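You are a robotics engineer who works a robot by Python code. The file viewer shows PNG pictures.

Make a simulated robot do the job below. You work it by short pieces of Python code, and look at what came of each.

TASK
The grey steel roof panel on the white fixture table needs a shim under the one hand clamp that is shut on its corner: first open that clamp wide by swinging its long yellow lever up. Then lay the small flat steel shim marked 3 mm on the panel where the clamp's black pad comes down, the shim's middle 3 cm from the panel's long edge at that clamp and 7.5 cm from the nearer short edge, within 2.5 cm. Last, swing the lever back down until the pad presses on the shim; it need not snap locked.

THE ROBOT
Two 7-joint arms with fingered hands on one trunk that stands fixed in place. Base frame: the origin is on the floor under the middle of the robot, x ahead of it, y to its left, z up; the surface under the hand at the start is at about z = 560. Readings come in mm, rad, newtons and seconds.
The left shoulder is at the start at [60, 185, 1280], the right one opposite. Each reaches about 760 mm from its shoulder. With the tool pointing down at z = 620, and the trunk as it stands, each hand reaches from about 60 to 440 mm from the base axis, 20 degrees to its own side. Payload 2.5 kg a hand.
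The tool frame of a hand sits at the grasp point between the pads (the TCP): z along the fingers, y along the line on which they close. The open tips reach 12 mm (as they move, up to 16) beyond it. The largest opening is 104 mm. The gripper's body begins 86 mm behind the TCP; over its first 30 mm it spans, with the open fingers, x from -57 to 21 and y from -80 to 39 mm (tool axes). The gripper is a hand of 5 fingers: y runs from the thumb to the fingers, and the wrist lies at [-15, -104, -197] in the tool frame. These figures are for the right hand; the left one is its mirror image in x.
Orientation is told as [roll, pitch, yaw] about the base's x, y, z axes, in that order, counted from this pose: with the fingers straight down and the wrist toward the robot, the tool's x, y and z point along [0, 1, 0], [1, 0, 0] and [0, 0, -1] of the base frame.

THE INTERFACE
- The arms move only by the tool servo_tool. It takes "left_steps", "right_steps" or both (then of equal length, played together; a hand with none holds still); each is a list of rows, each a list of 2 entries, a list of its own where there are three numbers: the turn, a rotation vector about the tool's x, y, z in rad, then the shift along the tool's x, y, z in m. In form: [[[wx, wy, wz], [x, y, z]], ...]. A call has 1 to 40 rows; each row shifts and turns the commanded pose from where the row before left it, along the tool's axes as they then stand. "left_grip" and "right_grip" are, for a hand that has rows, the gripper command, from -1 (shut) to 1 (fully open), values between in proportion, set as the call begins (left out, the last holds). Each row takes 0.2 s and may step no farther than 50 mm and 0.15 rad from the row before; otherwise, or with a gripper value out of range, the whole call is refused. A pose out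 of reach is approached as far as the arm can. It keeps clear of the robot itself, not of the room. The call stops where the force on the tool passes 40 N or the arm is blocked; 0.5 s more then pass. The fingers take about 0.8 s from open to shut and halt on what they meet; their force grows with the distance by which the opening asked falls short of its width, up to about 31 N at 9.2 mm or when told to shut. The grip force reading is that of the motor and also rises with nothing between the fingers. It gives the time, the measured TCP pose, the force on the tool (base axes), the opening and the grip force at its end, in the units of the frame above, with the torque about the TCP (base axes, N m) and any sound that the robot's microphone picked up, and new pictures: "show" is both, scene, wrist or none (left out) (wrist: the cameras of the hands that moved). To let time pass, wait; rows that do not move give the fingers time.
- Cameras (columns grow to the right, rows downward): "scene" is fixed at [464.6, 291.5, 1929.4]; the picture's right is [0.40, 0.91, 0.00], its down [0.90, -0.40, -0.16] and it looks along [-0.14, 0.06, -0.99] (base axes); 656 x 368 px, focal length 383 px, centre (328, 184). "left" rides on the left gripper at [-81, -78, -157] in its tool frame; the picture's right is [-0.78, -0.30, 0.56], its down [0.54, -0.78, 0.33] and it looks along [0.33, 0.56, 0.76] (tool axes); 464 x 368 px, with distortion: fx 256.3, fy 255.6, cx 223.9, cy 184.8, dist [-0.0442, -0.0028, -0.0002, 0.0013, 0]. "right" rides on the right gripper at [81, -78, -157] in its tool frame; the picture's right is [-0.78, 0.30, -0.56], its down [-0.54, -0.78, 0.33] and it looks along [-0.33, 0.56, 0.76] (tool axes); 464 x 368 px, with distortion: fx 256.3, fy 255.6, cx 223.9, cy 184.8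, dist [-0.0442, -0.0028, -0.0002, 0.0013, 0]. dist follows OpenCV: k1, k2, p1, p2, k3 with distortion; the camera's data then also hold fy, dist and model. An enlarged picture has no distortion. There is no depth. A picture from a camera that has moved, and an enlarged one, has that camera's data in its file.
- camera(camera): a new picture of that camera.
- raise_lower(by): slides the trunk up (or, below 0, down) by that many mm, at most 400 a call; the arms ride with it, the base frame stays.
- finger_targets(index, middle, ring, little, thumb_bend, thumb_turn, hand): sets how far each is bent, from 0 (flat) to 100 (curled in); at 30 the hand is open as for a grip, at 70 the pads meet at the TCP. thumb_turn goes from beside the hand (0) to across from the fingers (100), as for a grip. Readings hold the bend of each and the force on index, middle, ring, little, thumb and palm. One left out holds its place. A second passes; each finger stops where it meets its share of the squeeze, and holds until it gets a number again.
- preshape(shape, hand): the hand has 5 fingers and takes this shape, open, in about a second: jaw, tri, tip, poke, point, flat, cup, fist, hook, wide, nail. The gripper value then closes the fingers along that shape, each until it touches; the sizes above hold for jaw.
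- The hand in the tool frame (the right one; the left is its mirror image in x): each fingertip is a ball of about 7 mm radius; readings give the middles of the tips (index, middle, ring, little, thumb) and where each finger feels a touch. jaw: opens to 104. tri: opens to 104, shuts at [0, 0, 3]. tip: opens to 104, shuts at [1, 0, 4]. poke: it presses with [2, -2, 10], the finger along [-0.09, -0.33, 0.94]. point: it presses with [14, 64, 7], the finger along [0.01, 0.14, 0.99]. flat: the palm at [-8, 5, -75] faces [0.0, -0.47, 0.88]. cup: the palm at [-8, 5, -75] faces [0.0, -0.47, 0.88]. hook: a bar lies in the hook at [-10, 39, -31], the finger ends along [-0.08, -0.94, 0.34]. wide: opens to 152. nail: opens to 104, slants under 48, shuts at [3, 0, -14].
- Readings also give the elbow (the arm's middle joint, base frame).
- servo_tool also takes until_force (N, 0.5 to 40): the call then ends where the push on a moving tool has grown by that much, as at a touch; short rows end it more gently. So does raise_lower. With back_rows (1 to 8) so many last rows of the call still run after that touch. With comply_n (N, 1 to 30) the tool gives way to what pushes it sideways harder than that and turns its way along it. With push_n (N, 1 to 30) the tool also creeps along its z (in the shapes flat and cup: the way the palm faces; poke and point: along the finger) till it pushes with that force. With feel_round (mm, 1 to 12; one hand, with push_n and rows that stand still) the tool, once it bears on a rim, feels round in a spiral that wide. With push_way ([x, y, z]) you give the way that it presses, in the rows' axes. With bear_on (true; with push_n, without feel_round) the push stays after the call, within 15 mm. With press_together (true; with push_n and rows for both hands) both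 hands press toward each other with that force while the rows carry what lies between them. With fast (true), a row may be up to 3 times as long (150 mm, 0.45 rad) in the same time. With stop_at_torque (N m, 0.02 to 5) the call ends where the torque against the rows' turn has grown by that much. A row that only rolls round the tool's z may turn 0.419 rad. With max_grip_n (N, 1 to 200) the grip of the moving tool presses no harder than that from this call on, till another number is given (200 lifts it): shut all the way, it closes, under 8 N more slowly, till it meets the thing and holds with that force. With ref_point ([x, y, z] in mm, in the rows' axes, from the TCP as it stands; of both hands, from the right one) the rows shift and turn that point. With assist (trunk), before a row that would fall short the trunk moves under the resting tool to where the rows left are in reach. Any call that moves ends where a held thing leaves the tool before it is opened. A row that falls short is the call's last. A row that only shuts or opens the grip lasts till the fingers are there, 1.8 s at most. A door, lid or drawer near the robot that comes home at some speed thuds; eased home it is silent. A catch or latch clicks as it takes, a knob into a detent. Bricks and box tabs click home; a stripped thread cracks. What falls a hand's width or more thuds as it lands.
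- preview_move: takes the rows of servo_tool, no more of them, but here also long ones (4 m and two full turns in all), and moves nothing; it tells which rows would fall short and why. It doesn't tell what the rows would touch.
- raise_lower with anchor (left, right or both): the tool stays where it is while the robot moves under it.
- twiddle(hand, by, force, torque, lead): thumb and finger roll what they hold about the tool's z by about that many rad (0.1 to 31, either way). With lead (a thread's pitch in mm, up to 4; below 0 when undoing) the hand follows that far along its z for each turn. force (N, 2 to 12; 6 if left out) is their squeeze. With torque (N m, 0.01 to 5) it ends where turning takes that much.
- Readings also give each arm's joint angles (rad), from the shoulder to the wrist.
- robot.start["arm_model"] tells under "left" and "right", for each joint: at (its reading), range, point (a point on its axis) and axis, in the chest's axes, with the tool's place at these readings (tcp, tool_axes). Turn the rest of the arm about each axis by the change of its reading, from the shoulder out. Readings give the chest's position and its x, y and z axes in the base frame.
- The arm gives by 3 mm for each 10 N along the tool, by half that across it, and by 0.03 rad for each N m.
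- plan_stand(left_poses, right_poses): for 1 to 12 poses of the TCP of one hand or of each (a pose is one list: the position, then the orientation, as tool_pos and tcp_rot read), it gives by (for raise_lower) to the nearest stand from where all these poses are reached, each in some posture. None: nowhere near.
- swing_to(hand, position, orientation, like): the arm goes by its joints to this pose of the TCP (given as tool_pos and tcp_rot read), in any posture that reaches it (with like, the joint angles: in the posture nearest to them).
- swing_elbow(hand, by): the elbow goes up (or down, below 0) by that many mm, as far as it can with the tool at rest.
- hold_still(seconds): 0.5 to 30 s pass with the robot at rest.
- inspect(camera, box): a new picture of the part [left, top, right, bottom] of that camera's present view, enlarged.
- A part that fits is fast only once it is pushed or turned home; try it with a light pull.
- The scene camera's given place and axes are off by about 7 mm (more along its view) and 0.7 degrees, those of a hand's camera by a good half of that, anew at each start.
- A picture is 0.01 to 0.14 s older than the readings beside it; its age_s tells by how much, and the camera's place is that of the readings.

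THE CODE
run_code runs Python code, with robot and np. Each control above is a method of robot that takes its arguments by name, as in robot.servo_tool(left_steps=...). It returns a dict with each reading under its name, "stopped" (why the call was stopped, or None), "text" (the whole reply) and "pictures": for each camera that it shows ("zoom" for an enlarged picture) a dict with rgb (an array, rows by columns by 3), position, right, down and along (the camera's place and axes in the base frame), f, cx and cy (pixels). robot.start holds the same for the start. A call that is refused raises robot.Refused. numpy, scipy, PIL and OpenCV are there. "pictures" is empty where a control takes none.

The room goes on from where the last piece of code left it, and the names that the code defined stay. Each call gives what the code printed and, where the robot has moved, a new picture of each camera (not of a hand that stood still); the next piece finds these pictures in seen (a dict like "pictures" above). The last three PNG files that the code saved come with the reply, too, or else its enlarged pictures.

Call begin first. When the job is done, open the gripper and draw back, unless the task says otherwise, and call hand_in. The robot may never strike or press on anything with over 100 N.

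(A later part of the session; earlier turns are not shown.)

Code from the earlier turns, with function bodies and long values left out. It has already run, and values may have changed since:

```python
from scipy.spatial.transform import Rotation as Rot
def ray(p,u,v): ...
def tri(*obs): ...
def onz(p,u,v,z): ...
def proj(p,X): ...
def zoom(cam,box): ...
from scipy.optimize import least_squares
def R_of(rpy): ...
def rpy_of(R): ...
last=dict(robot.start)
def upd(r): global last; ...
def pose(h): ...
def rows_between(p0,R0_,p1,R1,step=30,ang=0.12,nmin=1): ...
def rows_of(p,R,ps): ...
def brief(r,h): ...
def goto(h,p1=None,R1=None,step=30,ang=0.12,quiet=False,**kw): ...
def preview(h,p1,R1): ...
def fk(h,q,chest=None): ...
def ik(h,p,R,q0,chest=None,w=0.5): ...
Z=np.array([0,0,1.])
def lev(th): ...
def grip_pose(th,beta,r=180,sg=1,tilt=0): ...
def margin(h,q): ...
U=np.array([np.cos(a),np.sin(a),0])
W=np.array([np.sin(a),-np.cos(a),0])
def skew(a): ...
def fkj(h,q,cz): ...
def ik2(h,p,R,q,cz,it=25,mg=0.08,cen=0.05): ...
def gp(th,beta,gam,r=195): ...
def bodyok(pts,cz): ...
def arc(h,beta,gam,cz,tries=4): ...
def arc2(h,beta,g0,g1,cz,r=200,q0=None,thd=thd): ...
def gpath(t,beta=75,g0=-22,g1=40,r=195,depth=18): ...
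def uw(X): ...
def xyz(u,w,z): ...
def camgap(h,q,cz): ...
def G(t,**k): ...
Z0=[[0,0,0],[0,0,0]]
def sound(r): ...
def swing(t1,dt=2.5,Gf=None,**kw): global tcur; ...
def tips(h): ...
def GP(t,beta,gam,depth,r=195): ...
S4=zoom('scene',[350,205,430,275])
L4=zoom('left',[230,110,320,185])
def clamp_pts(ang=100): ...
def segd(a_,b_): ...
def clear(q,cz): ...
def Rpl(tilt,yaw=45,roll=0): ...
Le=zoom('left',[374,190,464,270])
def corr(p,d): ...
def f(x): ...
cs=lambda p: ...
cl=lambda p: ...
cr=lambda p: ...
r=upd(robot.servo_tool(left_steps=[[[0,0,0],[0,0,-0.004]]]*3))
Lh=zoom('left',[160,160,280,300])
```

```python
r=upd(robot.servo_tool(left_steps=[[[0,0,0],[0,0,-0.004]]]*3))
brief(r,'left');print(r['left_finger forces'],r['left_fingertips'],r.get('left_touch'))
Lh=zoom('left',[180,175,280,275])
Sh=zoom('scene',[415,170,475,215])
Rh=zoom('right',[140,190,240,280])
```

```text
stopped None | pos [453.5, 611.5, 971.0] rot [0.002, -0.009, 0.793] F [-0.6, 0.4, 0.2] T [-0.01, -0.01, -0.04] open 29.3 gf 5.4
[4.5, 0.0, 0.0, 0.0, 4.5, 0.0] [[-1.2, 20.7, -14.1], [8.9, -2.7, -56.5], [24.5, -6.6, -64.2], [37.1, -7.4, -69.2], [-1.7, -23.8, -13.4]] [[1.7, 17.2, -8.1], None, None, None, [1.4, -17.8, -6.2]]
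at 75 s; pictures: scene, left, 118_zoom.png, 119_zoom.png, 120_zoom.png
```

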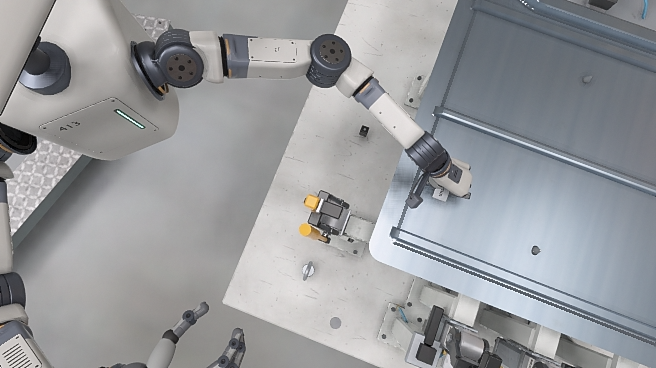

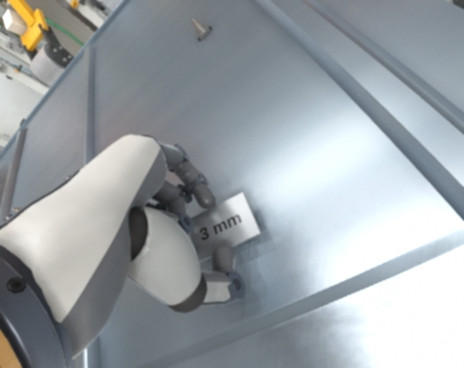

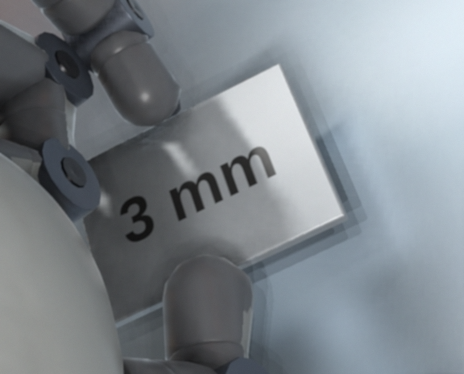

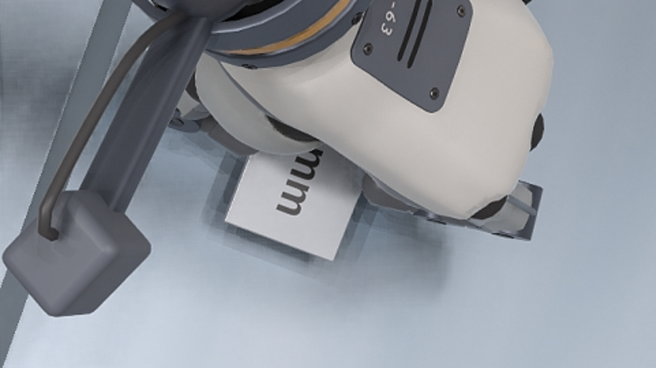

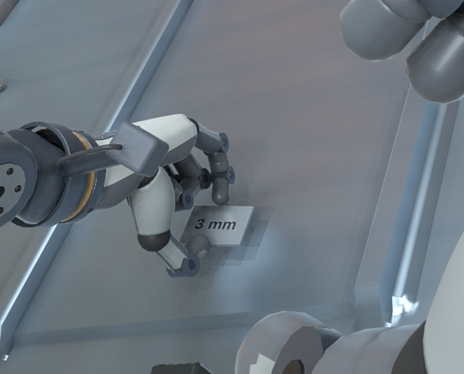

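```python
p,R=pose('left')
c2,e=tri((cl(Lh),279,65),(cs(Sh),333,260),(cr(Rh),253,206));print(R.T@(c2-p),e)
c3,e=tri((cl(Lh),344,215),(cs(Sh),224,221),(cr(Rh),239,245));print(R.T@(c3-p),e)
print(np.linalg.norm(c2-c3))
Rh0=cr(Rh)
def fit(x):
    Rs=R@Rot.from_rotvec(x[3:]).as_matrix();c=p+R@x[:3]
    C=lambda a,b:c+Rs@np.array([a,b,0])
    out=[]
    for pic,X,uv in ((cl(Lh),C(-25,17.5),(279,65)),(cl(Lh),C(-25,-17.5),(344,215)),(cs(Sh),C(-25,17.5),(333,260)),(cs(Sh),C(-25,-17.5),(224,221)),(Rh0,C(-25,17.5),(253,206)),(Rh0,C(-25,-17.5),(239,245)),(Rh0,C(25,17.5),(193,206))):
        out+=list((proj(pic,X)-uv)*np.linalg.norm(X-pic['position'])/pic['f']*(1 if pic['f']==Lh['f'] else 0.4))
    for b,t in ((17.5,[1.7,17.2,-8.1]),(-17.5,[1.4,-17.8,-6.2])):
        l=Rs.T@(p+R@np.array(t)-c);out+=[l[1]-b,(l[2]-2.5)]
    return np.array(out)
s=least_squares(fit,[0,0,-9,0,0,0]);print(s.x[:3],np.degrees(s.x[3:]),s.fun.round(1))
SHT=s.x.copy()
```

```text
[-26.341  17.575  -0.638] [1.3, 0.8, 0.7]
[-26.417 -17.377  -0.441] [1.0, 0.8, 0.7]
34.952179776401216
[-3.204 -0.615 -8.075] [-1.756 16.817  0.073] [-0.7 -0.6 -0.2  0.2 -0.6  0.2 -0.7  0.1  0.4  0.1  0.4  0.2 -0.  -1.   0.3 -0.6  0.2  0.1]
at 75 s; pictures: none, as the robot has not moved
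```

```python
qn=np.array(last['left_joint angles']);print(qn)
def place_pose(tilt,roll,u=131,w=-68,z=955,yaw=44.7):
    R_=Rpl(tilt,yaw,roll);return xyz(u,w,z)-R_@SHT[:3],R_
for tilt,roll in ((0,-17),(4,-17),(7,-17),(10,-17),(7,-12),(10,-12),(4,-22)):
    p_,R_=place_pose(tilt,roll)
    q2,e2,pts2=ik2('left',p_,R_,qn,1280,it=40)
    Rs=R_@Rot.from_rotvec(SHT[3:]).as_matrix()
    print((tilt,roll),q2,round(e2,1),pts2[3].round(),clear(q2,1280),'shim slope x,y',np.degrees(np.arcsin(Rs[2,:2])))
```

```text
[ 0.681  1.229 -0.703  0.963  1.007 -0.846  0.571]
(0, -17) [ 0.443  1.247 -0.707  1.55   0.74  -0.799  1.347] 0.0 [ 116.  437. 1198.] {'fore': 70, 'hand': 67, 'cam': 49} shim slope x,y [-0.185  1.741]
(4, -17) [ 0.485  1.228 -0.701  1.495  0.865 -0.84   1.233] 0.0 [ 122.  435. 1196.] {'fore': 75, 'hand': 75, 'cam': 61} shim slope x,y [-0.172 -2.259]
(7, -17) [ 0.516  1.209 -0.695  1.449  0.947 -0.879  1.153] 0.0 [ 126.  433. 1194.] {'fore': 81, 'hand': 81, 'cam': 70} shim slope x,y [-0.161 -5.259]
(10, -17) [ 0.549  1.187 -0.689  1.399  1.018 -0.923  1.079] 0.0 [ 132.  431. 1192.] {'fore': 87, 'hand': 87, 'cam': 79} shim slope x,y [-0.15  -8.259]
(7, -12) [ 0.577  1.171 -0.719  1.441  0.887 -0.987  1.132] 0.0 [ 136.  429. 1190.] {'fore': 70, 'hand': 70, 'cam': 73} shim slope x,y [ 4.802 -5.249]
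(10, -12) [ 0.61   1.15  -0.714  1.388  0.952 -1.025  1.063] 0.0 [ 142.  426. 1188.] {'fore': 78, 'hand': 78, 'cam': 82} shim slope x,y [ 4.774 -8.249]
(4, -22) [ 0.422  1.259 -0.679  1.494  0.917 -0.723  1.255] 0.0 [ 113.  438. 1200.] {'fore': 88, 'hand': 80, 'cam': 60} shim slope x,y [-5.159 -2.282]
at 75 s; pictures: none, as the robot has not moved
```

```python
TI,RO=7,-17
for w in (-220,-180,-140,-110,-90,-68):
    p_,R_=place_pose(TI,RO,u=138,w=w,z=985);q2,e2,_=ik2('left',p_,R_,qn,1280,it=40);print(w,clear(q2,1280))
r=goto('left',*place_pose(TI,RO,u=222,w=-215,z=990),step=8,ang=0.05)
print(r['left_finger forces'],r.get('left_touch'))
if r['left_finger_force']>3:
    r=goto('left',*place_pose(TI,RO,u=160,w=-120,z=988),step=10,until_force=4)
    print(r['left_finger forces'],r.get('left_touch'),r['left_elbow'])
Li=zoom('left',[180,150,380,300])
Ri=zoom('right',[60,130,260,340])
```

```text
-220 {'fore': 223, 'hand': 197, 'cam': 141}
-180 {'fore': 189, 'hand': 165, 'cam': 110}
-140 {'fore': 152, 'hand': 137, 'cam': 88}
-110 {'fore': 125, 'hand': 119, 'cam': 81}
-90 {'fore': 108, 'hand': 106, 'cam': 81}
-68 {'fore': 91, 'hand': 90, 'cam': 82}
stopped None | pos [451.7, 599.3, 982.2] rot [-0.294, 0.128, 0.773] F [0.3, 0.0, -0.4] T [-0.05, -0.01, 0.01] open 29.3 gf 5.4
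[4.5, 0.1, 0.0, 0.0, 4.6, 0.0] [[2.1, 16.7, -8.1], None, None, None, [1.8, -18.1, -7.1]]
stopped None | pos [473.4, 484.6, 978.7] rot [-0.301, 0.121, 0.78] F [0.1, -0.5, -0.8] T [0.02, 0.01, 0.0] open 29.3 gf 5.2
[4.5, 0.1, 0.0, 0.1, 4.4, 0.0] [[2.1, 16.8, -8.2], None, None, None, [2.2, -18.9, -6.8]] [110.2, 444.3, 1219.8]
at 82 s; pictures: scene, left, 124_zoom.png, 125_zoom.png
```

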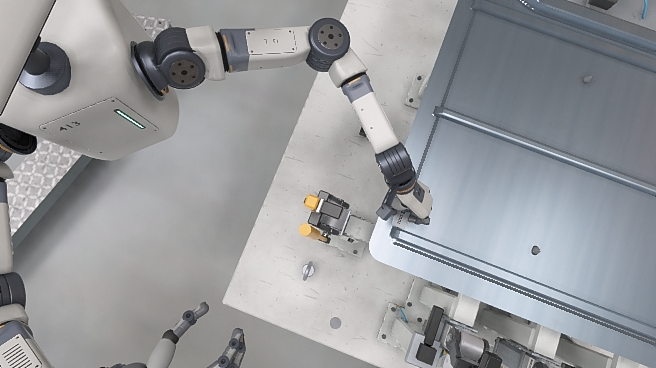

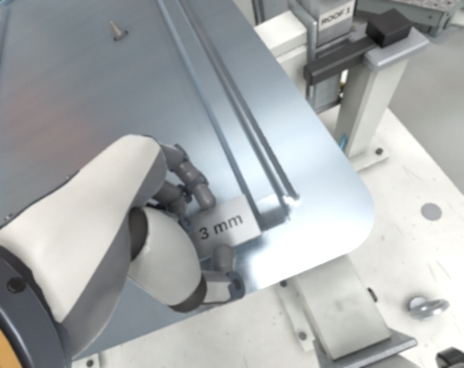

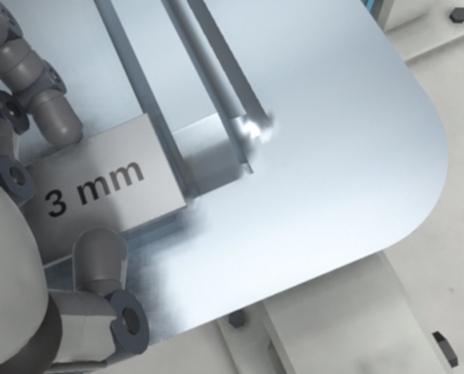

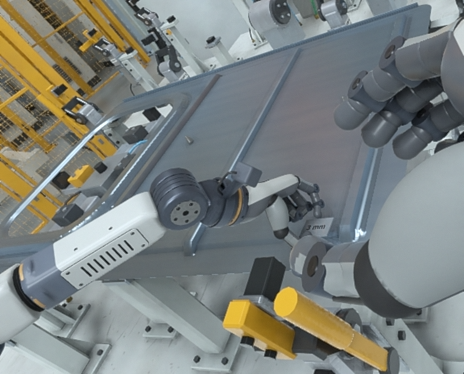

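```python
for z in (955,951,947):
    print(z,'long',[uw(onz(cl(Li),*uv,z))[:2] for uv in ((200,325),(380,253))],'short',[uw(onz(cl(Li),*uv,z))[:2] for uv in ((366,0),(433,112))],'bead',[uw(onz(cl(Li),*uv,z))[:2] for uv in ((198,197),(252,173))])
r=goto('left',*place_pose(TI,RO,u=133,w=-68,z=978),step=8,until_force=3)
print(r['left_finger forces'],r.get('left_touch'),r['left_elbow'],clear(np.array(r['left_joint angles']),r['chest position'][2]))
Lj=zoom('left',[180,130,380,300])
Sj=zoom('scene',[295,170,435,275])
```

```text
955 long [array([ 111.365, -106.644]), array([111.221, -44.238])] short [array([194.039,  -2.635]), array([145.853,  -5.639])] bead [array([150.65 , -90.146]), array([150.96 , -69.242])]
951 long [array([ 111.559, -107.05 ]), array([111.412, -43.447])] short [array([195.818,  -1.046]), array([146.708,  -4.108])] bead [array([151.597, -90.235]), array([151.912, -68.93 ])]
947 long [array([ 111.752, -107.456]), array([111.602, -42.656])] short [array([197.596,   0.543]), array([147.562,  -2.576])] bead [array([152.544, -90.325]), array([152.865, -68.619])]
stopped None | pos [493.3, 431.1, 969.6] rot [-0.294, 0.124, 0.781] F [0.3, 0.1, -0.7] T [0.03, 0.03, -0.01] open 28.5 gf 4.5
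[5.2, 0.2, 0.0, 0.0, 5.0, 0.0] [[2.6, 16.6, -6.6], None, None, None, [3.2, -19.1, -6.9]] [131.0, 434.4, 1194.3] {'fore': 86, 'hand': 85, 'cam': 77}
at 84 s; pictures: scene, left, 128_zoom.png, 129_zoom.png
```

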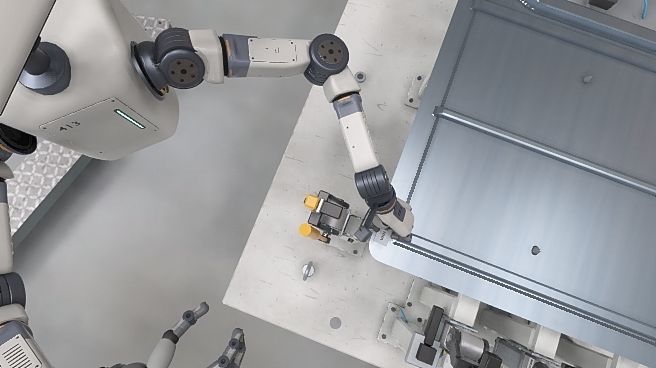

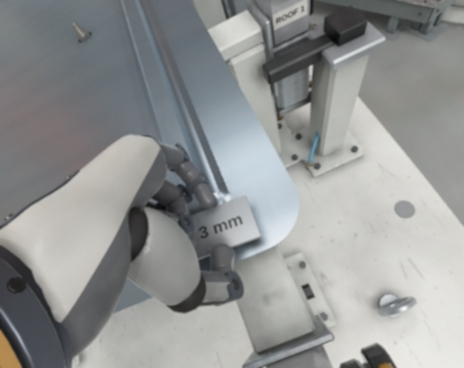

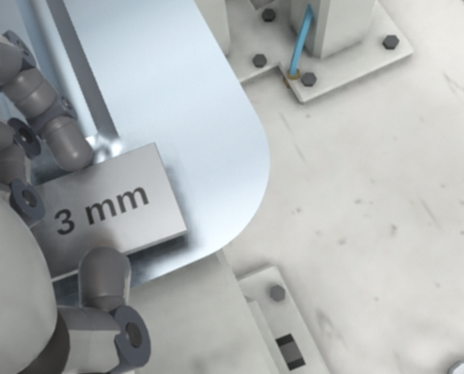

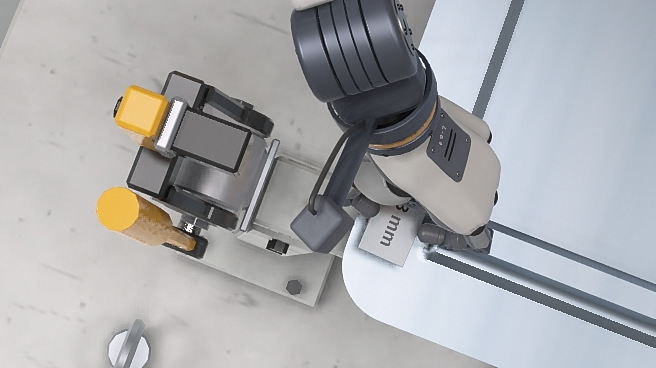

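```python
r=goto('left',*place_pose(TI,RO,u=132.5,w=-68,z=963),step=3,until_force=2)
print(r['left_finger forces'],r.get('left_touch'))
if not r['stopped']:
    r=goto('left',*place_pose(TI,RO,u=132.5,w=-68,z=948),step=1,until_force=1.8)
    print(r['left_finger forces'],r.get('left_touch'))
p,R=pose('left')
print('shim ctr',uw(p+R@SHT[:3]),[uw(x) for x in tips('left')[[0,4]]],[uw(p+R@np.array(x)) for x in r['left_touch'] if x is not None])
Lj=zoom('left',[180,160,300,280])
Sj=zoom('scene',[355,210,425,265])
```

```text
stopped stopped in row 3 (left hand): the force on the tool changed by as much as was asked; the commanded pose now lies on the row's line, as far along as the tool got | pos [492.1, 431.0, 966.7] rot [-0.295, 0.124, 0.782] F [0.1, -0.4, 0.8] T [0.02, 0.01, 0.02] open 28.7 gf 4.8
[6.5, 0.0, 0.0, 0.0, 5.5, 0.0] [[2.2, 18.9, -6.0], None, None, None, [3.7, -17.3, -7.0]]
shim ctr [133.794 -68.191 975.367] [array([156.306, -69.622, 977.241]), array([112.263, -72.249, 984.591])] [array([152.695, -72.86 , 969.424]), array([116.828, -74.394, 974.418])]
at 86 s; pictures: scene, 132_zoom.png, 133_zoom.png
```

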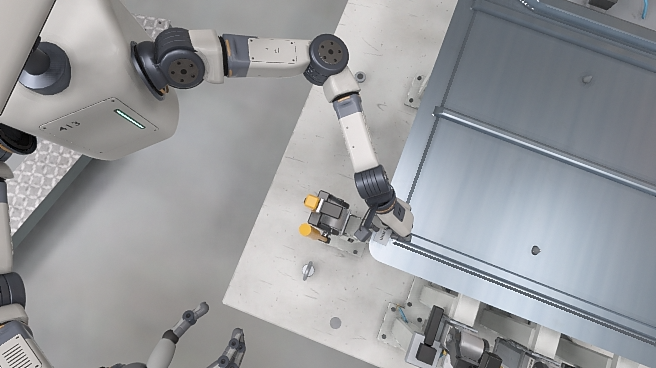

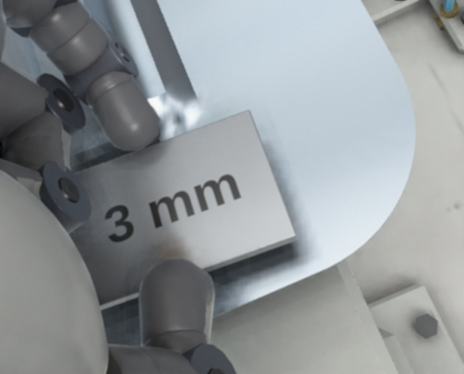

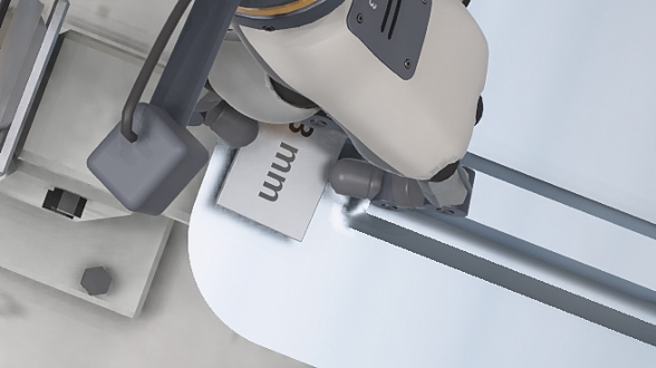

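```python
r=upd(robot.hold_still(seconds=1));print(r['left_mean force'],r['left_finger forces'],r['left_touch'],r['left_fingertips'])
for a_,b_ in (((250,111),(302,241)),((296,239),(216,203))):
    X,e=tri((cl(Lj),*a_),(cs(Sj),*b_));print('shim corner',uw(X),e)
X,e=tri((cl(Li),173,132),(cl(L4),175,203));print('bead top',uw(X),e)
X,e=tri((cl(Li),221,114),(cl(L4),184,169),(cl(Le),340,147));print('bead top',uw(X),e)
X,e=tri((cl(Li),252,173),(cl(L4),252,190),(cl(Le),415,236),(cs(S4),323,162));print('bead foot',uw(X),e)
X,e=tri((cl(Li),198,197),(cl(L4),229,241),(cl(Le),305,281),(cs(S4),340,112));print('bead foot',uw(X),e)
Rj=zoom('right',[185,235,245,285])
```

```text
[0.01, 0.01, 0.63] [5.4, 0.0, 0.0, 0.1, 4.8, 0.0] [[2.7, 18.5, -7.2], None, None, None, [2.0, -17.8, -6.9]] [[-2.8, 21.8, -12.3], [8.9, -2.7, -56.5], [24.6, -4.9, -64.4], [37.1, -7.4, -69.2], [-2.0, -24.1, -15.4]]
shim corner [150.067 -41.661 968.264] [0.0, 0.0]
shim corner [114.912 -42.953 975.39 ] [0.3, 0.3]
bead top [171.385 -88.152 967.93 ] [1.0, 1.0]
bead top [171.542 -70.8   967.649] [0.2, 0.3, 0.1]
bead foot [152.063 -69.022 948.638] [0.5, 1.6, 1.4, 1.2]
bead foot [152.156 -92.781 950.335] [2.6, 3.9, 2.3, 2.8]
at 87 s; pictures: scene, 136_zoom.png
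```

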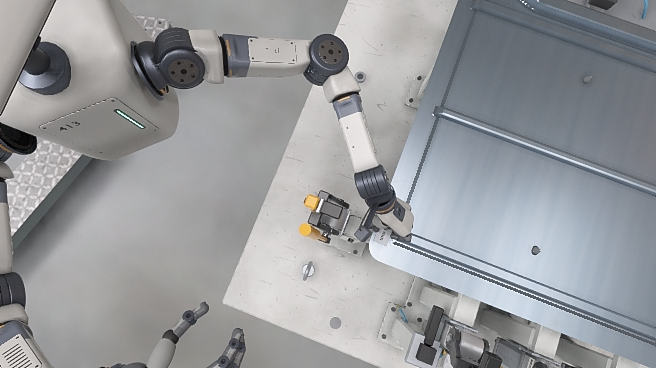

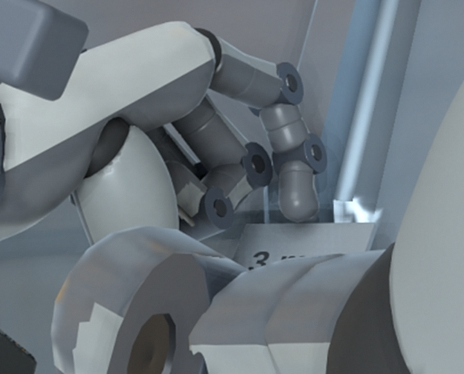

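```python
qn=np.array(last['left_joint angles'])
for ti in (3,5,7):
    p_,R_=place_pose(ti,RO,u=131,w=-128,z=952);q2,e2,_=ik2('left',p_,R_,qn,1280,it=40);print(ti,clear(q2,1280))
r=goto('left',*place_pose(TI,RO,u=132.5,w=-68,z=984),step=3)
print(r['left_finger forces'],r.get('left_touch'))
r=goto('left',*place_pose(5,RO,u=132,w=-128,z=982),step=6)
print(r['left_finger forces'],r.get('left_touch'))
r=goto('left',*place_pose(5,RO,u=131.5,w=-128,z=966),step=2,until_force=2.2)
print(r['left_finger forces'],r.get('left_touch'))
Lj=zoom('left',[180,160,320,280])
Sj=zoom('scene',[360,195,430,250])
```

```text
3 {'fore': 122, 'hand': 110, 'cam': 60}
5 {'fore': 126, 'hand': 113, 'cam': 66}
7 {'fore': 130, 'hand': 117, 'cam': 72}
stopped None | pos [491.5, 429.2, 975.3] rot [-0.295, 0.124, 0.782] F [0.1, -0.7, -0.2] T [0.03, 0.02, 0.0] open 28.4 gf 4.9
[4.9, 0.0, 0.0, 0.0, 4.8, 0.1] [[1.7, 16.8, -7.0], None, None, None, [2.0, -18.5, -7.6]]
stopped None | pos [450.2, 472.5, 971.9] rot [-0.298, 0.083, 0.775] F [0.1, 1.3, -0.7] T [0.02, 0.01, -0.02] open 28.3 gf 5.4
[5.6, 0.0, 0.1, 0.1, 5.6, 0.0] [[3.2, 15.6, -7.4], None, None, None, [1.4, -18.8, -6.6]]
stopped None | pos [449.1, 474.1, 957.2] rot [-0.296, 0.085, 0.783] F [-0.2, -0.1, 0.3] T [0.02, 0.03, 0.0] open 28.3 gf 5.3
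[5.5, 0.1, 0.0, 0.0, 5.7, 0.1] [[1.2, 15.7, -8.1], None, None, None, [2.3, -19.1, -6.5]]
at 92 s; pictures: scene, left, 141_zoom.png, 142_zoom.png
```

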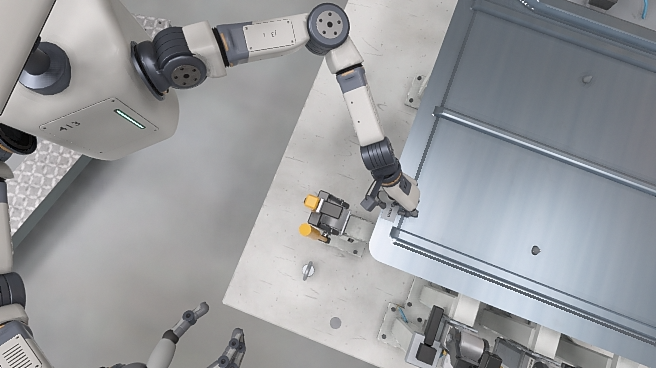

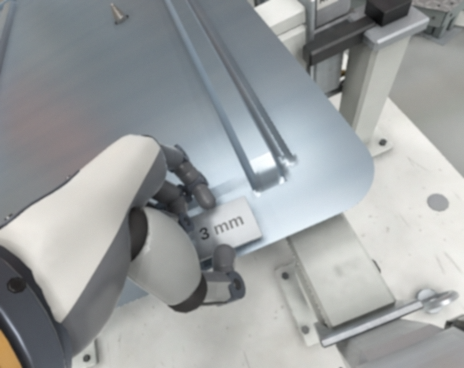

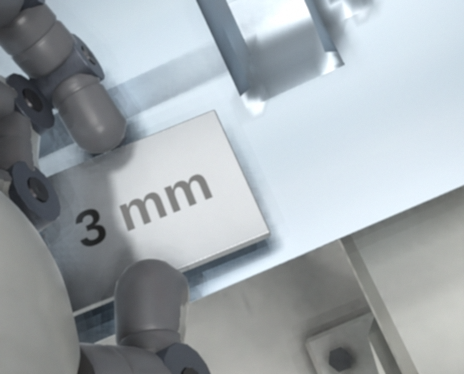

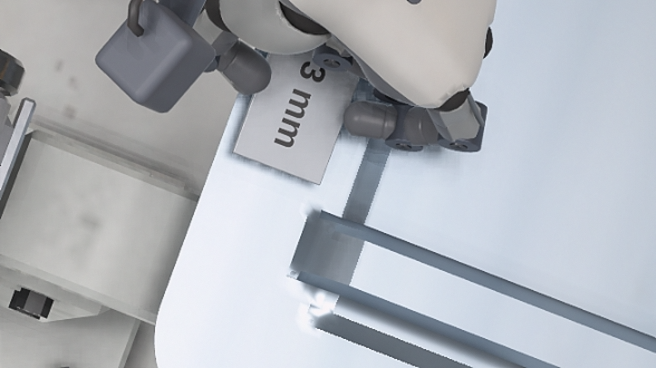

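```python
for a_,b_ in (((216,110),(320,183)),((269,231),(233,152))):
    X,e=tri((cl(Lj),*a_),(cs(Sj),*b_));print('shim corner',uw(X),e)
r=goto('left',*place_pose(5,RO,u=131.5,w=-128,z=948),step=1,until_force=2.2)
r=upd(robot.hold_still(seconds=0.7));print(r['left_mean force'],r['left_finger forces'],r['left_touch'],r['left_fingertips'])
p,R=pose('left')
print('shim ctr',uw(p+R@SHT[:3]),[uw(x) for x in tips('left')[[0,4]]],[uw(p+R@np.array(x)) for x in r['left_touch'] if x is not None])
Lj=zoom('left',[180,160,320,280])
Sj=zoom('scene',[360,195,430,250])
```

```text
shim corner [ 148.612 -103.949  963.293] [0.2, 0.2]
shim corner [ 113.729 -102.702  970.52 ] [0.5, 0.5]
stopped stopped in row 12 (left hand): the force on the tool changed by as much as was asked; the commanded pose now lies on the row's line, as far along as the tool got | pos [448.3, 471.4, 948.8] rot [-0.296, 0.083, 0.783] F [0.3, -0.3, 0.6] T [-0.01, -0.04, 0.01] open 28.9 gf 5.0
[0.12, 0.13, 0.52] [6.6, 0.0, 0.0, 0.0, 5.9, 0.1] [[2.9, 17.5, -8.2], None, None, None, [2.4, -18.4, -7.2]] [[-2.4, 21.4, -13.8], [8.9, -2.7, -56.5], [24.6, -4.9, -64.4], [37.1, -7.4, -69.2], [-1.4, -23.6, -14.5]]
shim ctr [ 130.499 -127.677  957.781] [array([ 152.871, -130.324,  961.036]), array([ 108.074, -131.113,  965.407])] [array([ 148.343, -133.695,  954.494]), array([ 112.521, -132.623,  956.88 ])]
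at 96 s; pictures: scene, left, 146_zoom.png, 147_zoom.png
```

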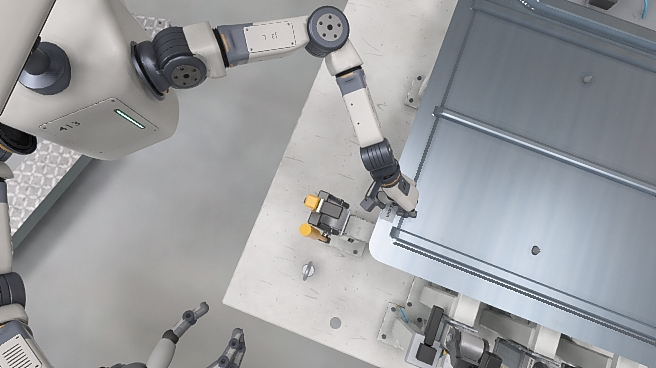

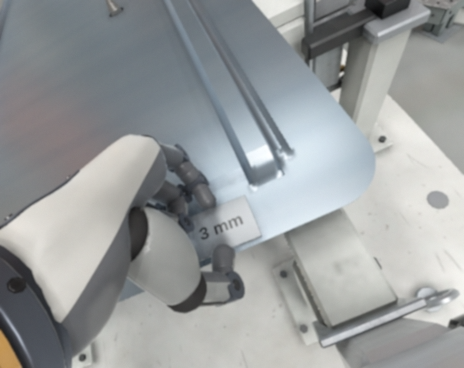

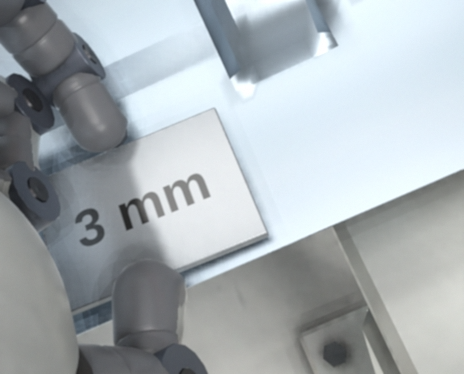

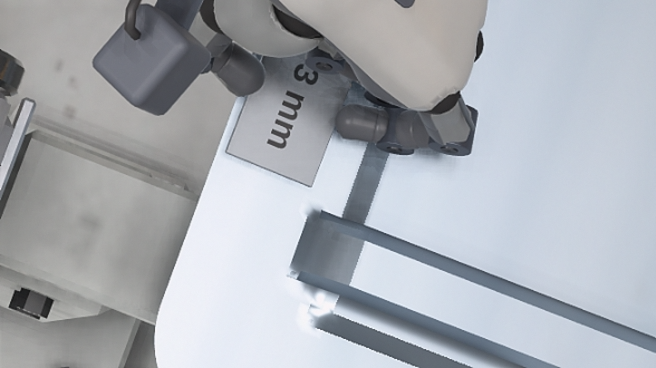

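```python
r=upd(robot.servo_tool(left_steps=[Z0]*5,push_n=2));brief(r,'left');print(r['left_finger forces'],r['left_touch'])
r=upd(robot.servo_tool(left_steps=[Z0]*6,left_grip=2*42/104-1));brief(r,'left');print(r['left_finger forces'],r['left_fingertips'],sound(r))
p,R=pose('left')
r=goto('left',p+Z*22,R,step=4)
print(r['left_finger forces'],sound(r))
Lj=zoom('left',[180,160,320,280])
Sj=zoom('scene',[360,195,430,250])
```

```text
stopped None | pos [449.1, 470.6, 948.1] rot [-0.3, 0.087, 0.785] F [0.1, 1.4, 2.3] T [0.06, -0.05, 0.01] open 29.0 gf 4.9
[7.5, 0.1, 0.0, 0.0, 5.2, 0.1] [[2.4, 17.6, -8.3], None, None, None, [2.3, -18.0, -6.8]]
stopped None | pos [449.0, 471.5, 949.0] rot [-0.299, 0.086, 0.781] F [0.2, -0.9, 3.2] T [0.12, -0.06, 0.0] open 42.5 gf 0.1
[2.9, 0.1, 0.1, 0.1, 0.0, 0.0] [[-1.7, 29.3, -14.7], [8.7, -3.6, -47.5], [25.4, -7.0, -55.6], [37.2, -8.2, -62.8], [-0.3, -29.4, -14.4]] []
stopped None | pos [448.7, 471.5, 970.7] rot [-0.301, 0.093, 0.783] F [-0.3, 0.9, 0.7] T [0.01, 0.0, -0.01] open 42.8 gf 0.0
[0.1, 0.1, 0.1, 0.0, 0.0, 0.1] []
at 100 s; pictures: scene, left, 152_zoom.png, 153_zoom.png
```

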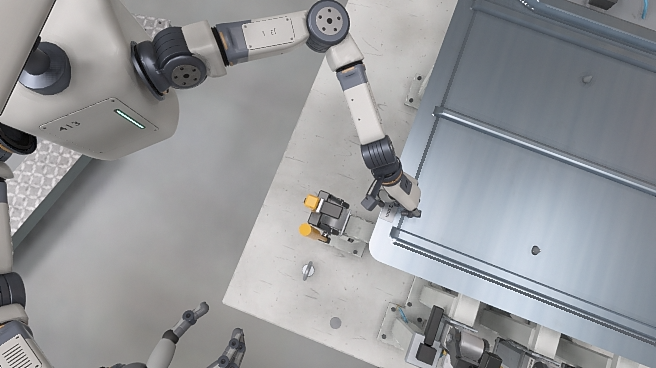

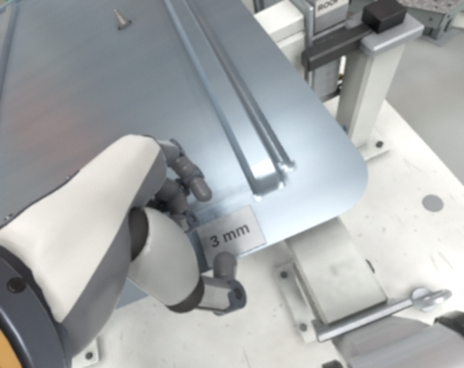

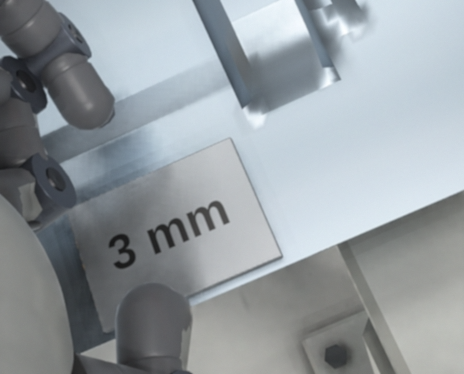

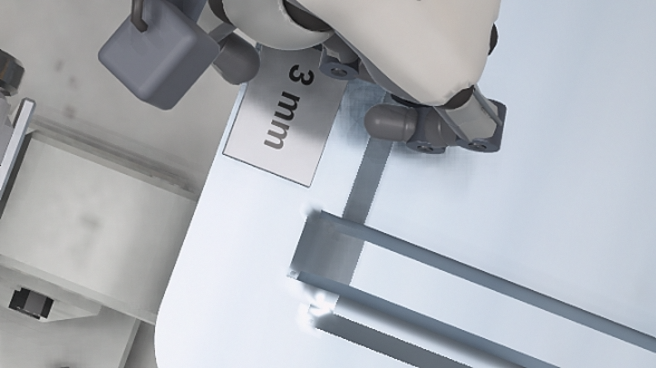

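```python
for a_,b_ in (((231,138),(309,186)),((282,256),(222,153))):
    X,e=tri((cl(Lj),*a_),(cs(Sj),*b_));print('shim corner',uw(X),e)
print('left corner',uw(onz(cl(Lj),103,332,954)))
p,R=pose('left');qn=np.array(last['left_joint angles'])
Rd_=Rpl(0,-45.5)
way=[(xyz(160,-170,1010),R),(xyz(190,-190,1010),Rpl(0,0,-5)),(xyz(170,-170,1010),Rd_),(xyz(129,-128,975),Rd_),(xyz(129,-128,948),Rd_),(xyz(129,-70,948),Rd_)]
ps=[];a_=(p,R)
for w_ in way: ps+=rows_between(*a_,*w_,step=40,ang=0.2);a_=w_
q=qn
for p_,R_ in ps:
    q,e,pts=ik2('left',p_,R_,q,1280,it=20);print(uw(p_).round(),q,round(e,1),clear(q,1280))
print(robot.preview_move(left_steps=rows_of(p,R,ps))['text'])
```

```text
shim corner [ 146.12  -102.201  955.772] [0.2, 0.2]
shim corner [ 110.882 -101.685  960.164] [0.1, 0.1]
left corner [ 112.219 -151.936  954.   ]
[ 145. -149.  990.] [ 0.321  1.512 -0.612  1.486  1.261 -0.701  1.003] 0.0 {'fore': 164, 'hand': 149, 'cam': 98}
[ 160. -170. 1010.] [ 0.336  1.546 -0.593  1.412  1.402 -0.715  0.85 ] 0.0 {'fore': 193, 'hand': 178, 'cam': 127}
[ 166. -174. 1010.] [ 0.352  1.515 -0.575  1.33   1.527 -0.71   0.533] 0.0 {'fore': 207, 'hand': 188, 'cam': 127}
[ 172. -178. 1010.] [ 0.38   1.467 -0.543  1.235  1.633 -0.749  0.214] 0.0 {'fore': 221, 'hand': 199, 'cam': 129}
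[ 178. -182. 1010.] [ 0.429  1.401 -0.498  1.126  1.692 -0.83  -0.088] 0.0 {'fore': 233, 'hand': 209, 'cam': 134}
[ 184. -186. 1010.] [ 0.511  1.323 -0.456  1.     1.698 -0.942 -0.368] 0.0 {'fore': 240, 'hand': 218, 'cam': 143}
[ 190. -190. 1010.] [ 0.636  1.241 -0.435  0.851  1.665 -1.066 -0.636] 0.0 {'fore': 241, 'hand': 227, 'cam': 153}
[ 185. -185. 1010.] [ 0.751  1.174 -0.427  0.72   1.656 -1.201 -0.906] 0.0 {'fore': 235, 'hand': 226, 'cam': 162}
[ 180. -180. 1010.] [ 0.916  1.099 -0.455  0.541  1.606 -1.339 -1.176] 0.1 {'fore': 221, 'hand': 223, 'cam': 172}
[ 175. -175. 1010.] [ 1.22   0.973 -0.534  0.166  1.465 -1.462 -1.531] 0.8 {'fore': 195, 'hand': 220, 'cam': 184}
[ 170. -170. 1010.] [ 1.338  0.916 -0.55   0.115  1.371 -1.534 -1.761] 32.3 {'fore': 187, 'hand': 210, 'cam': 186}
[ 150. -149.  992.] [ 1.352  0.85  -0.532  0.115  1.347 -1.515 -1.793] 65.7 {'fore': 171, 'hand': 194, 'cam': 163}
[ 129. -128.  975.] [ 2.887 -0.321 -0.662  0.115  1.197 -1.399 -2.922] 1160.6 {'fore': 495, 'hand': 703, 'cam': 668}
[ 129. -128.  948.] [ 2.887 -0.321 -0.46   0.115  1.454 -1.927 -2.922] 1129.8 {'fore': 496, 'hand': 666, 'cam': 644}
[129. -99. 948.] [ 2.887 -0.321 -0.832  0.115  1.12  -1.851 -2.922] 1057.7 {'fore': 494, 'hand': 644, 'cam': 656}
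[129. -70. 948.] [ 2.887 -0.321 -0.929  0.115  1.033 -1.528 -2.922] 1105.8 {'fore': 494, 'hand': 675, 'cam': 673}
left hand would fall short: row 11 (row 11: the arm is stretched; short by 5.0 mm and 0.192 rad; another posture of the arm reaches the last pose; with assist the robot looks for a place from which the rows are in reach)
left fingertips at the last pose, as now bent (base frame): [[507.0, 408.0, 961.0], [491.0, 438.0, 994.0], [501.0, 451.0, 1002.0], [508.0, 459.0, 1009.0], [467.0, 449.0, 962.0]]
at 100 s; pictures: scene
```

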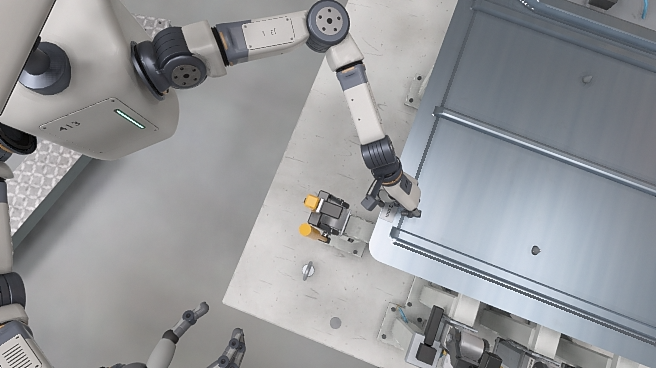

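```python
Rd_=Rpl(0,-30)
way=[(xyz(150,-160,995),R),(xyz(160,-165,995),Rpl(0,0,-5)),(xyz(140,-145,990),Rd_),(xyz(129,-128,975),Rd_),(xyz(129,-128,948),Rd_),(xyz(129,-70,948),Rd_)]
ps=[];a_=(p,R)
for w_ in way: ps+=rows_between(*a_,*w_,step=40,ang=0.2);a_=w_
q=qn
for p_,R_ in ps:
    q,e,pts=ik2('left',p_,R_,q,1280,it=20);print(uw(p_).round(),q,round(e,1),clear(q,1280))
print(robot.preview_move(left_steps=rows_of(p,R,ps))['text'])
```

```text
[ 140. -144.  983.] [ 0.311  1.502 -0.62   1.506  1.219 -0.692  1.049] 0.0 {'fore': 155, 'hand': 140, 'cam': 89}
[ 150. -160.  995.] [ 0.312  1.537 -0.613  1.46   1.327 -0.683  0.945] 0.0 {'fore': 176, 'hand': 160, 'cam': 108}
[ 152. -161.  995.] [ 0.318  1.524 -0.607  1.41   1.45  -0.653  0.658] 0.0 {'fore': 186, 'hand': 166, 'cam': 104}
[ 154. -162.  995.] [ 0.329  1.5   -0.591  1.352  1.577 -0.658  0.356] 0.0 {'fore': 195, 'hand': 172, 'cam': 102}
[ 156. -163.  995.] [ 0.345  1.465 -0.561  1.286  1.683 -0.698  0.061] 0.0 {'fore': 204, 'hand': 178, 'cam': 103}
[ 158. -164.  995.] [ 0.371  1.417 -0.52   1.213  1.748 -0.772 -0.211] 0.0 {'fore': 213, 'hand': 182, 'cam': 107}
[ 160. -165.  995.] [ 0.415  1.359 -0.477  1.134  1.769 -0.871 -0.455] 0.0 {'fore': 220, 'hand': 186, 'cam': 114}
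[ 153. -158.  993.] [ 0.441  1.311 -0.438  1.088  1.793 -0.965 -0.673] 0.0 {'fore': 219, 'hand': 181, 'cam': 118}
[ 147. -152.  992.] [ 0.489  1.258 -0.413  1.039  1.789 -1.072 -0.871] 0.0 {'fore': 216, 'hand': 175, 'cam': 124}
[ 140. -145.  990.] [ 0.551  1.206 -0.405  0.986  1.768 -1.181 -1.052] 0.0 {'fore': 211, 'hand': 168, 'cam': 131}
[ 129. -128.  975.] [ 0.483  1.194 -0.394  1.067  1.754 -1.114 -0.996] 0.0 {'fore': 193, 'hand': 149, 'cam': 106}
[ 129. -128.  948.] [ 0.463  1.138 -0.385  1.007  1.737 -1.087 -1.053] 0.0 {'fore': 182, 'hand': 145, 'cam': 92}
[129. -99. 948.] [ 0.534  1.082 -0.418  1.019  1.655 -1.085 -0.982] 0.0 {'fore': 162, 'hand': 135, 'cam': 69}
[129. -70. 948.] [ 0.606  1.022 -0.455  1.016  1.579 -1.083 -0.921] 0.0 {'fore': 140, 'hand': 131, 'cam': 53}
every row is in reach
left fingertips at the last pose, as now bent (base frame): [[511.0, 414.0, 961.0], [489.0, 438.0, 994.0], [494.0, 454.0, 1002.0], [499.0, 464.0, 1009.0], [462.0, 442.0, 962.0]]
at 100 s; pictures: scene
```

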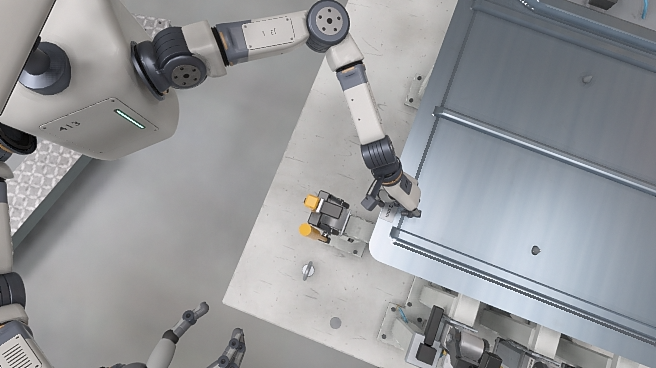

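```python
for yw,ro in ((-38,0),(-38,5),(-38,-5),(-42,0)):
    R_=Rpl(0,yw,ro);q=np.array([0.5,1.15,-0.4,1.0,1.7,-1.1,-1.05])
    o=[]
    for pt in (xyz(129,-128,980),xyz(129,-70,948),xyz(129,-70,985)):
        q,e,_=ik2('left',pt,R_,q,1280);o.append((round(e,1),round(q[3],2),clear(q,1280)))
    print(yw,ro,R_[:,2]@U,o)
Rd_=Rpl(0,-40)
r=goto('left',xyz(150,-160,995),R,step=10,left_grip=2*14/104-1)
r=goto('left',xyz(155,-160,995),Rpl(0,0,-5),step=10,ang=0.08)
r=goto('left',xyz(129,-127,980),Rd_,step=10,ang=0.08)
print(r['left_fingertips'],r['left_joint angles'],r['chest position'])
Lk=zoom('left',[160,150,320,300])
```

```text
-38 0 0.0 [(np.float64(0.0), np.float64(0.95), {'fore': 195, 'hand': 154, 'cam': 121}), (np.float64(0.0), np.float64(0.88), {'fore': 142, 'hand': 136, 'cam': 64}), (np.float64(0.0), np.float64(0.97), {'fore': 150, 'hand': 139, 'cam': 72})]
-38 5 0.08641011328638346 [(np.float64(0.0), np.float64(1.1), {'fore': 192, 'hand': 146, 'cam': 112}), (np.float64(0.0), np.float64(1.04), {'fore': 139, 'hand': 127, 'cam': 51}), (np.float64(0.0), np.float64(1.11), {'fore': 147, 'hand': 129, 'cam': 65})]
-38 -5 -0.08641011328638346 [(np.float64(0.0), np.float64(0.76), {'fore': 192, 'hand': 162, 'cam': 131}), (np.float64(0.0), np.float64(0.67), {'fore': 139, 'hand': 144, 'cam': 78}), (np.float64(0.0), np.float64(0.79), {'fore': 150, 'hand': 148, 'cam': 82})]
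-42 0 0.0 [(np.float64(0.0), np.float64(0.87), {'fore': 193, 'hand': 156, 'cam': 127}), (np.float64(0.0), np.float64(0.8), {'fore': 141, 'hand': 138, 'cam': 70}), (np.float64(0.0), np.float64(0.89), {'fore': 150, 'hand': 142, 'cam': 80})]
stopped None | pos [440.0, 507.4, 994.4] rot [-0.301, 0.093, 0.783] F [-0.3, 0.4, 0.4] T [-0.01, -0.02, 0.0] open 14.1 gf 0.1
stopped None | pos [444.7, 510.3, 995.3] rot [-0.086, 0.001, -0.001] F [0.1, -0.1, -0.4] T [0.0, 0.03, 0.02] open 14.1 gf 0.1
stopped None | pos [447.5, 469.3, 978.7] rot [0.008, -0.002, -0.706] F [-0.1, -0.7, -1.1] T [0.02, -0.02, 0.02] open 14.1 gf 0.0
[[-2.5, 15.4, -13.0], [7.8, -2.8, -46.7], [25.7, -7.4, -54.4], [36.9, -8.1, -62.1], [-3.1, -14.5, -15.2]] [0.641, 1.15, -0.476, 0.929, 1.782, -1.262, -1.225] [-0.2, -0.2, 1279.9]
at 107 s; pictures: scene, left, 162_zoom.png
```

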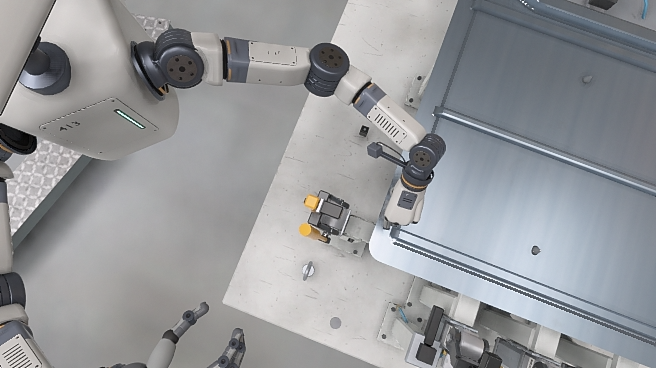

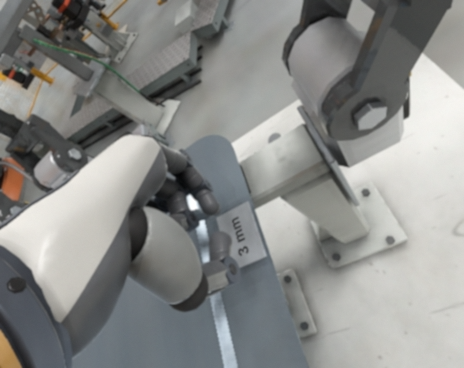

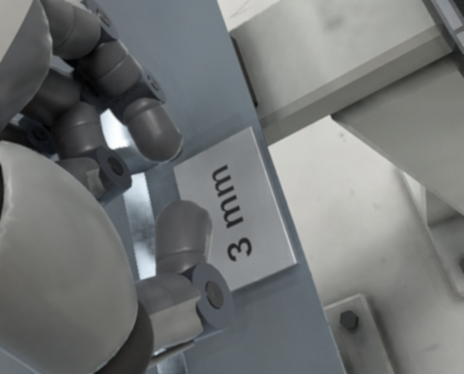

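```python
cs_=[]
for a_,b_ in (((231,138),(174,167)),((282,256),(251,126)),((103,332),(296,262))):
    X,e=tri((cl(Lj),*a_),(cl(Lk),*b_));print('shim corner',uw(X),e);cs_.append(X)
ctr=(cs_[0]+cs_[2])/2;print(uw(ctr))
Rd_=Rpl(-2,-40)
ft=np.array(last['left_fingertips']);mid=(ft[0]+ft[4])/2
tgt=ctr+Z*12-Rd_@mid
r=goto('left',tgt,Rd_,step=5,until_force=3)
print([uw(x) for x in tips('left')[[0,4]]])
r=upd(robot.servo_tool(left_steps=[Z0]*8,push_n=3));brief(r,'left');print(r['left_finger forces'],r['left_touch'])
print([uw(x) for x in tips('left')[[0,4]]])
Lk2=zoom('left',[160,150,320,300])
```

```text
shim corner [ 147.349 -101.954  950.636] [0.7, 0.7]
shim corner [ 112.455 -101.963  950.573] [0.6, 0.6]
shim corner [ 111.771 -152.1    952.276] [0.9, 0.9]
[ 129.56  -127.027  951.456]
stopped None | pos [450.1, 472.1, 949.5] rot [0.0, -0.032, -0.695] F [-0.1, -0.5, -0.1] T [-0.02, -0.04, 0.01] open 14.1 gf 0.0
[array([ 131.175, -112.51 ,  962.986]), array([ 127.614, -142.258,  964.228])]
stopped None | pos [450.6, 472.9, 946.6] rot [0.001, -0.033, -0.695] F [-0.3, -0.4, 3.4] T [0.02, 0.01, 0.0] open 14.8 gf 0.1
[1.6, 0.0, 0.0, 0.0, 1.1, 0.1] [[-7.2, 10.9, -7.1], None, None, None, [-2.5, -14.6, -8.3]]
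[array([ 130.94 , -114.068,  961.051]), array([ 128.514, -142.492,  961.31 ])]
at 110 s; pictures: scene, left, 166_zoom.png
```

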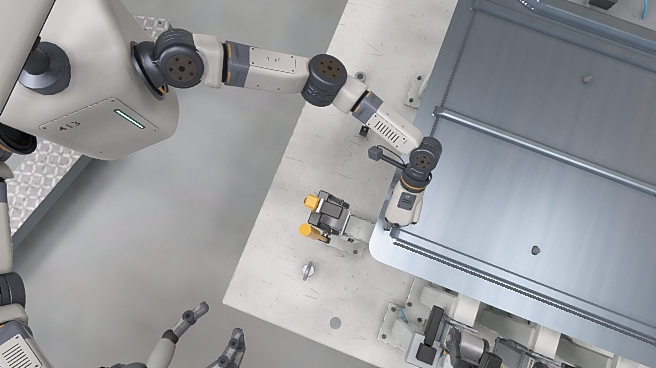

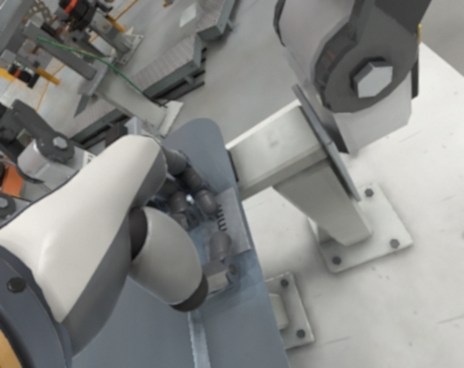

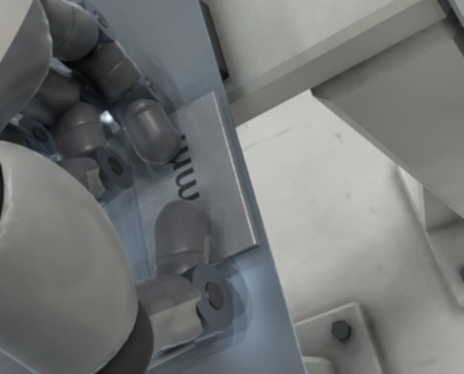

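```python
def slide(dw,du=0,n=None,push=3):
    p,R=pose('left');n=n or int(np.ceil(np.hypot(dw,du)/2))
    d=(R.T@(W*dw+U*du))/n/1000
    r=upd(robot.servo_tool(left_steps=[[[0,0,0],d.tolist()]]*n+[Z0],push_n=push));brief(r,'left');print(r['left_finger forces'],r['left_touch'])
    print([uw(x) for x in tips('left')[[0,4]]]);return r
print([uw(onz(cl(Lk2),*uv,952)) for uv in ((212,92),(256,244))])
r=slide(18,-0.7)
Lk3=zoom('left',[160,150,320,300])
```

```text
[array([ 110.917, -100.666,  952.   ]), array([ 110.057, -150.196,  952.   ])]
stopped None | pos [463.4, 459.8, 946.3] rot [-0.001, -0.029, -0.696] F [-0.5, -0.2, 0.8] T [-0.02, 0.01, 0.02] open 14.2 gf 0.0
[0.1, 0.0, 0.1, 0.1, 1.6, 0.0] [None, None, None, None, [-3.1, -15.4, -8.2]]
[array([130.969, -95.069, 959.521]), array([ 127.667, -123.517,  960.292])]
at 113 s; pictures: scene, left, 169_zoom.png
```

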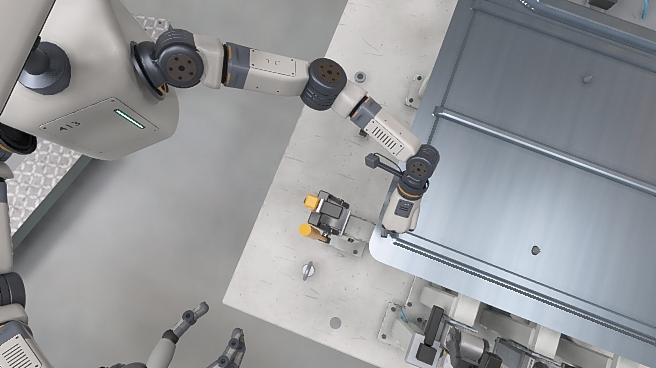

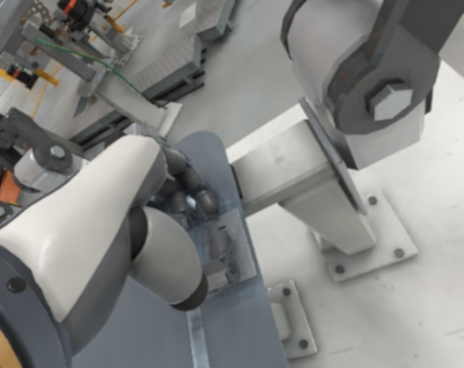

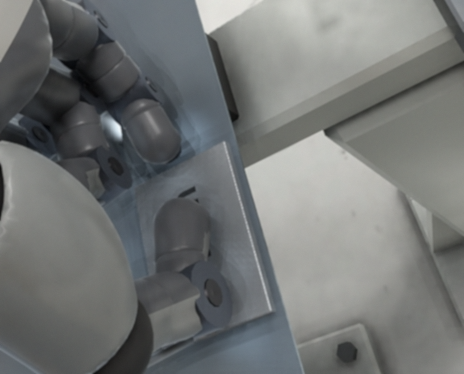

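```python
print([uw(onz(cl(Lk3),*uv,952)) for uv in ((223,142),(273,311))])
p,R=pose('left')
r=goto('left',p+Z*30,R,step=6)
r=goto('left',xyz(131,-127,980),Rpl(0,-43),step=6)
for o in (62,57,52):
    r=upd(robot.servo_tool(left_steps=[Z0]*4,left_grip=2*o/104-1));print(o,r['left_opening'],r['left_fingertips'])
Lk=zoom('left',[160,150,320,300])
```

```text
[array([ 112.369, -101.002,  952.   ]), array([ 111.107, -151.081,  952.   ])]
stopped None | pos [462.3, 458.4, 976.6] rot [0.0, -0.032, -0.695] F [0.1, -0.9, 0.5] T [0.01, 0.0, 0.01] open 14.1 gf 0.0
stopped None | pos [450.0, 472.7, 980.0] rot [-0.006, 0.003, -0.746] F [0.3, 0.3, -0.2] T [0.01, 0.0, -0.02] open 14.1 gf 0.1
62 62.5 [[-0.2, 37.9, -3.2], [7.8, -2.8, -46.7], [25.7, -7.4, -54.4], [36.9, -8.1, -62.1], [0.4, -38.7, -3.9]]
57 56.7 [[-0.6, 36.1, -7.2], [10.1, -3.9, -47.3], [25.7, -7.4, -54.4], [36.9, -8.1, -62.1], [-0.2, -36.3, -8.4]]
52 52.6 [[-0.4, 33.3, -11.4], [10.1, -3.9, -47.3], [25.0, -7.4, -56.0], [36.9, -8.1, -62.1], [-0.3, -33.8, -12.2]]
at 120 s; pictures: scene, left, 176_zoom.png
```

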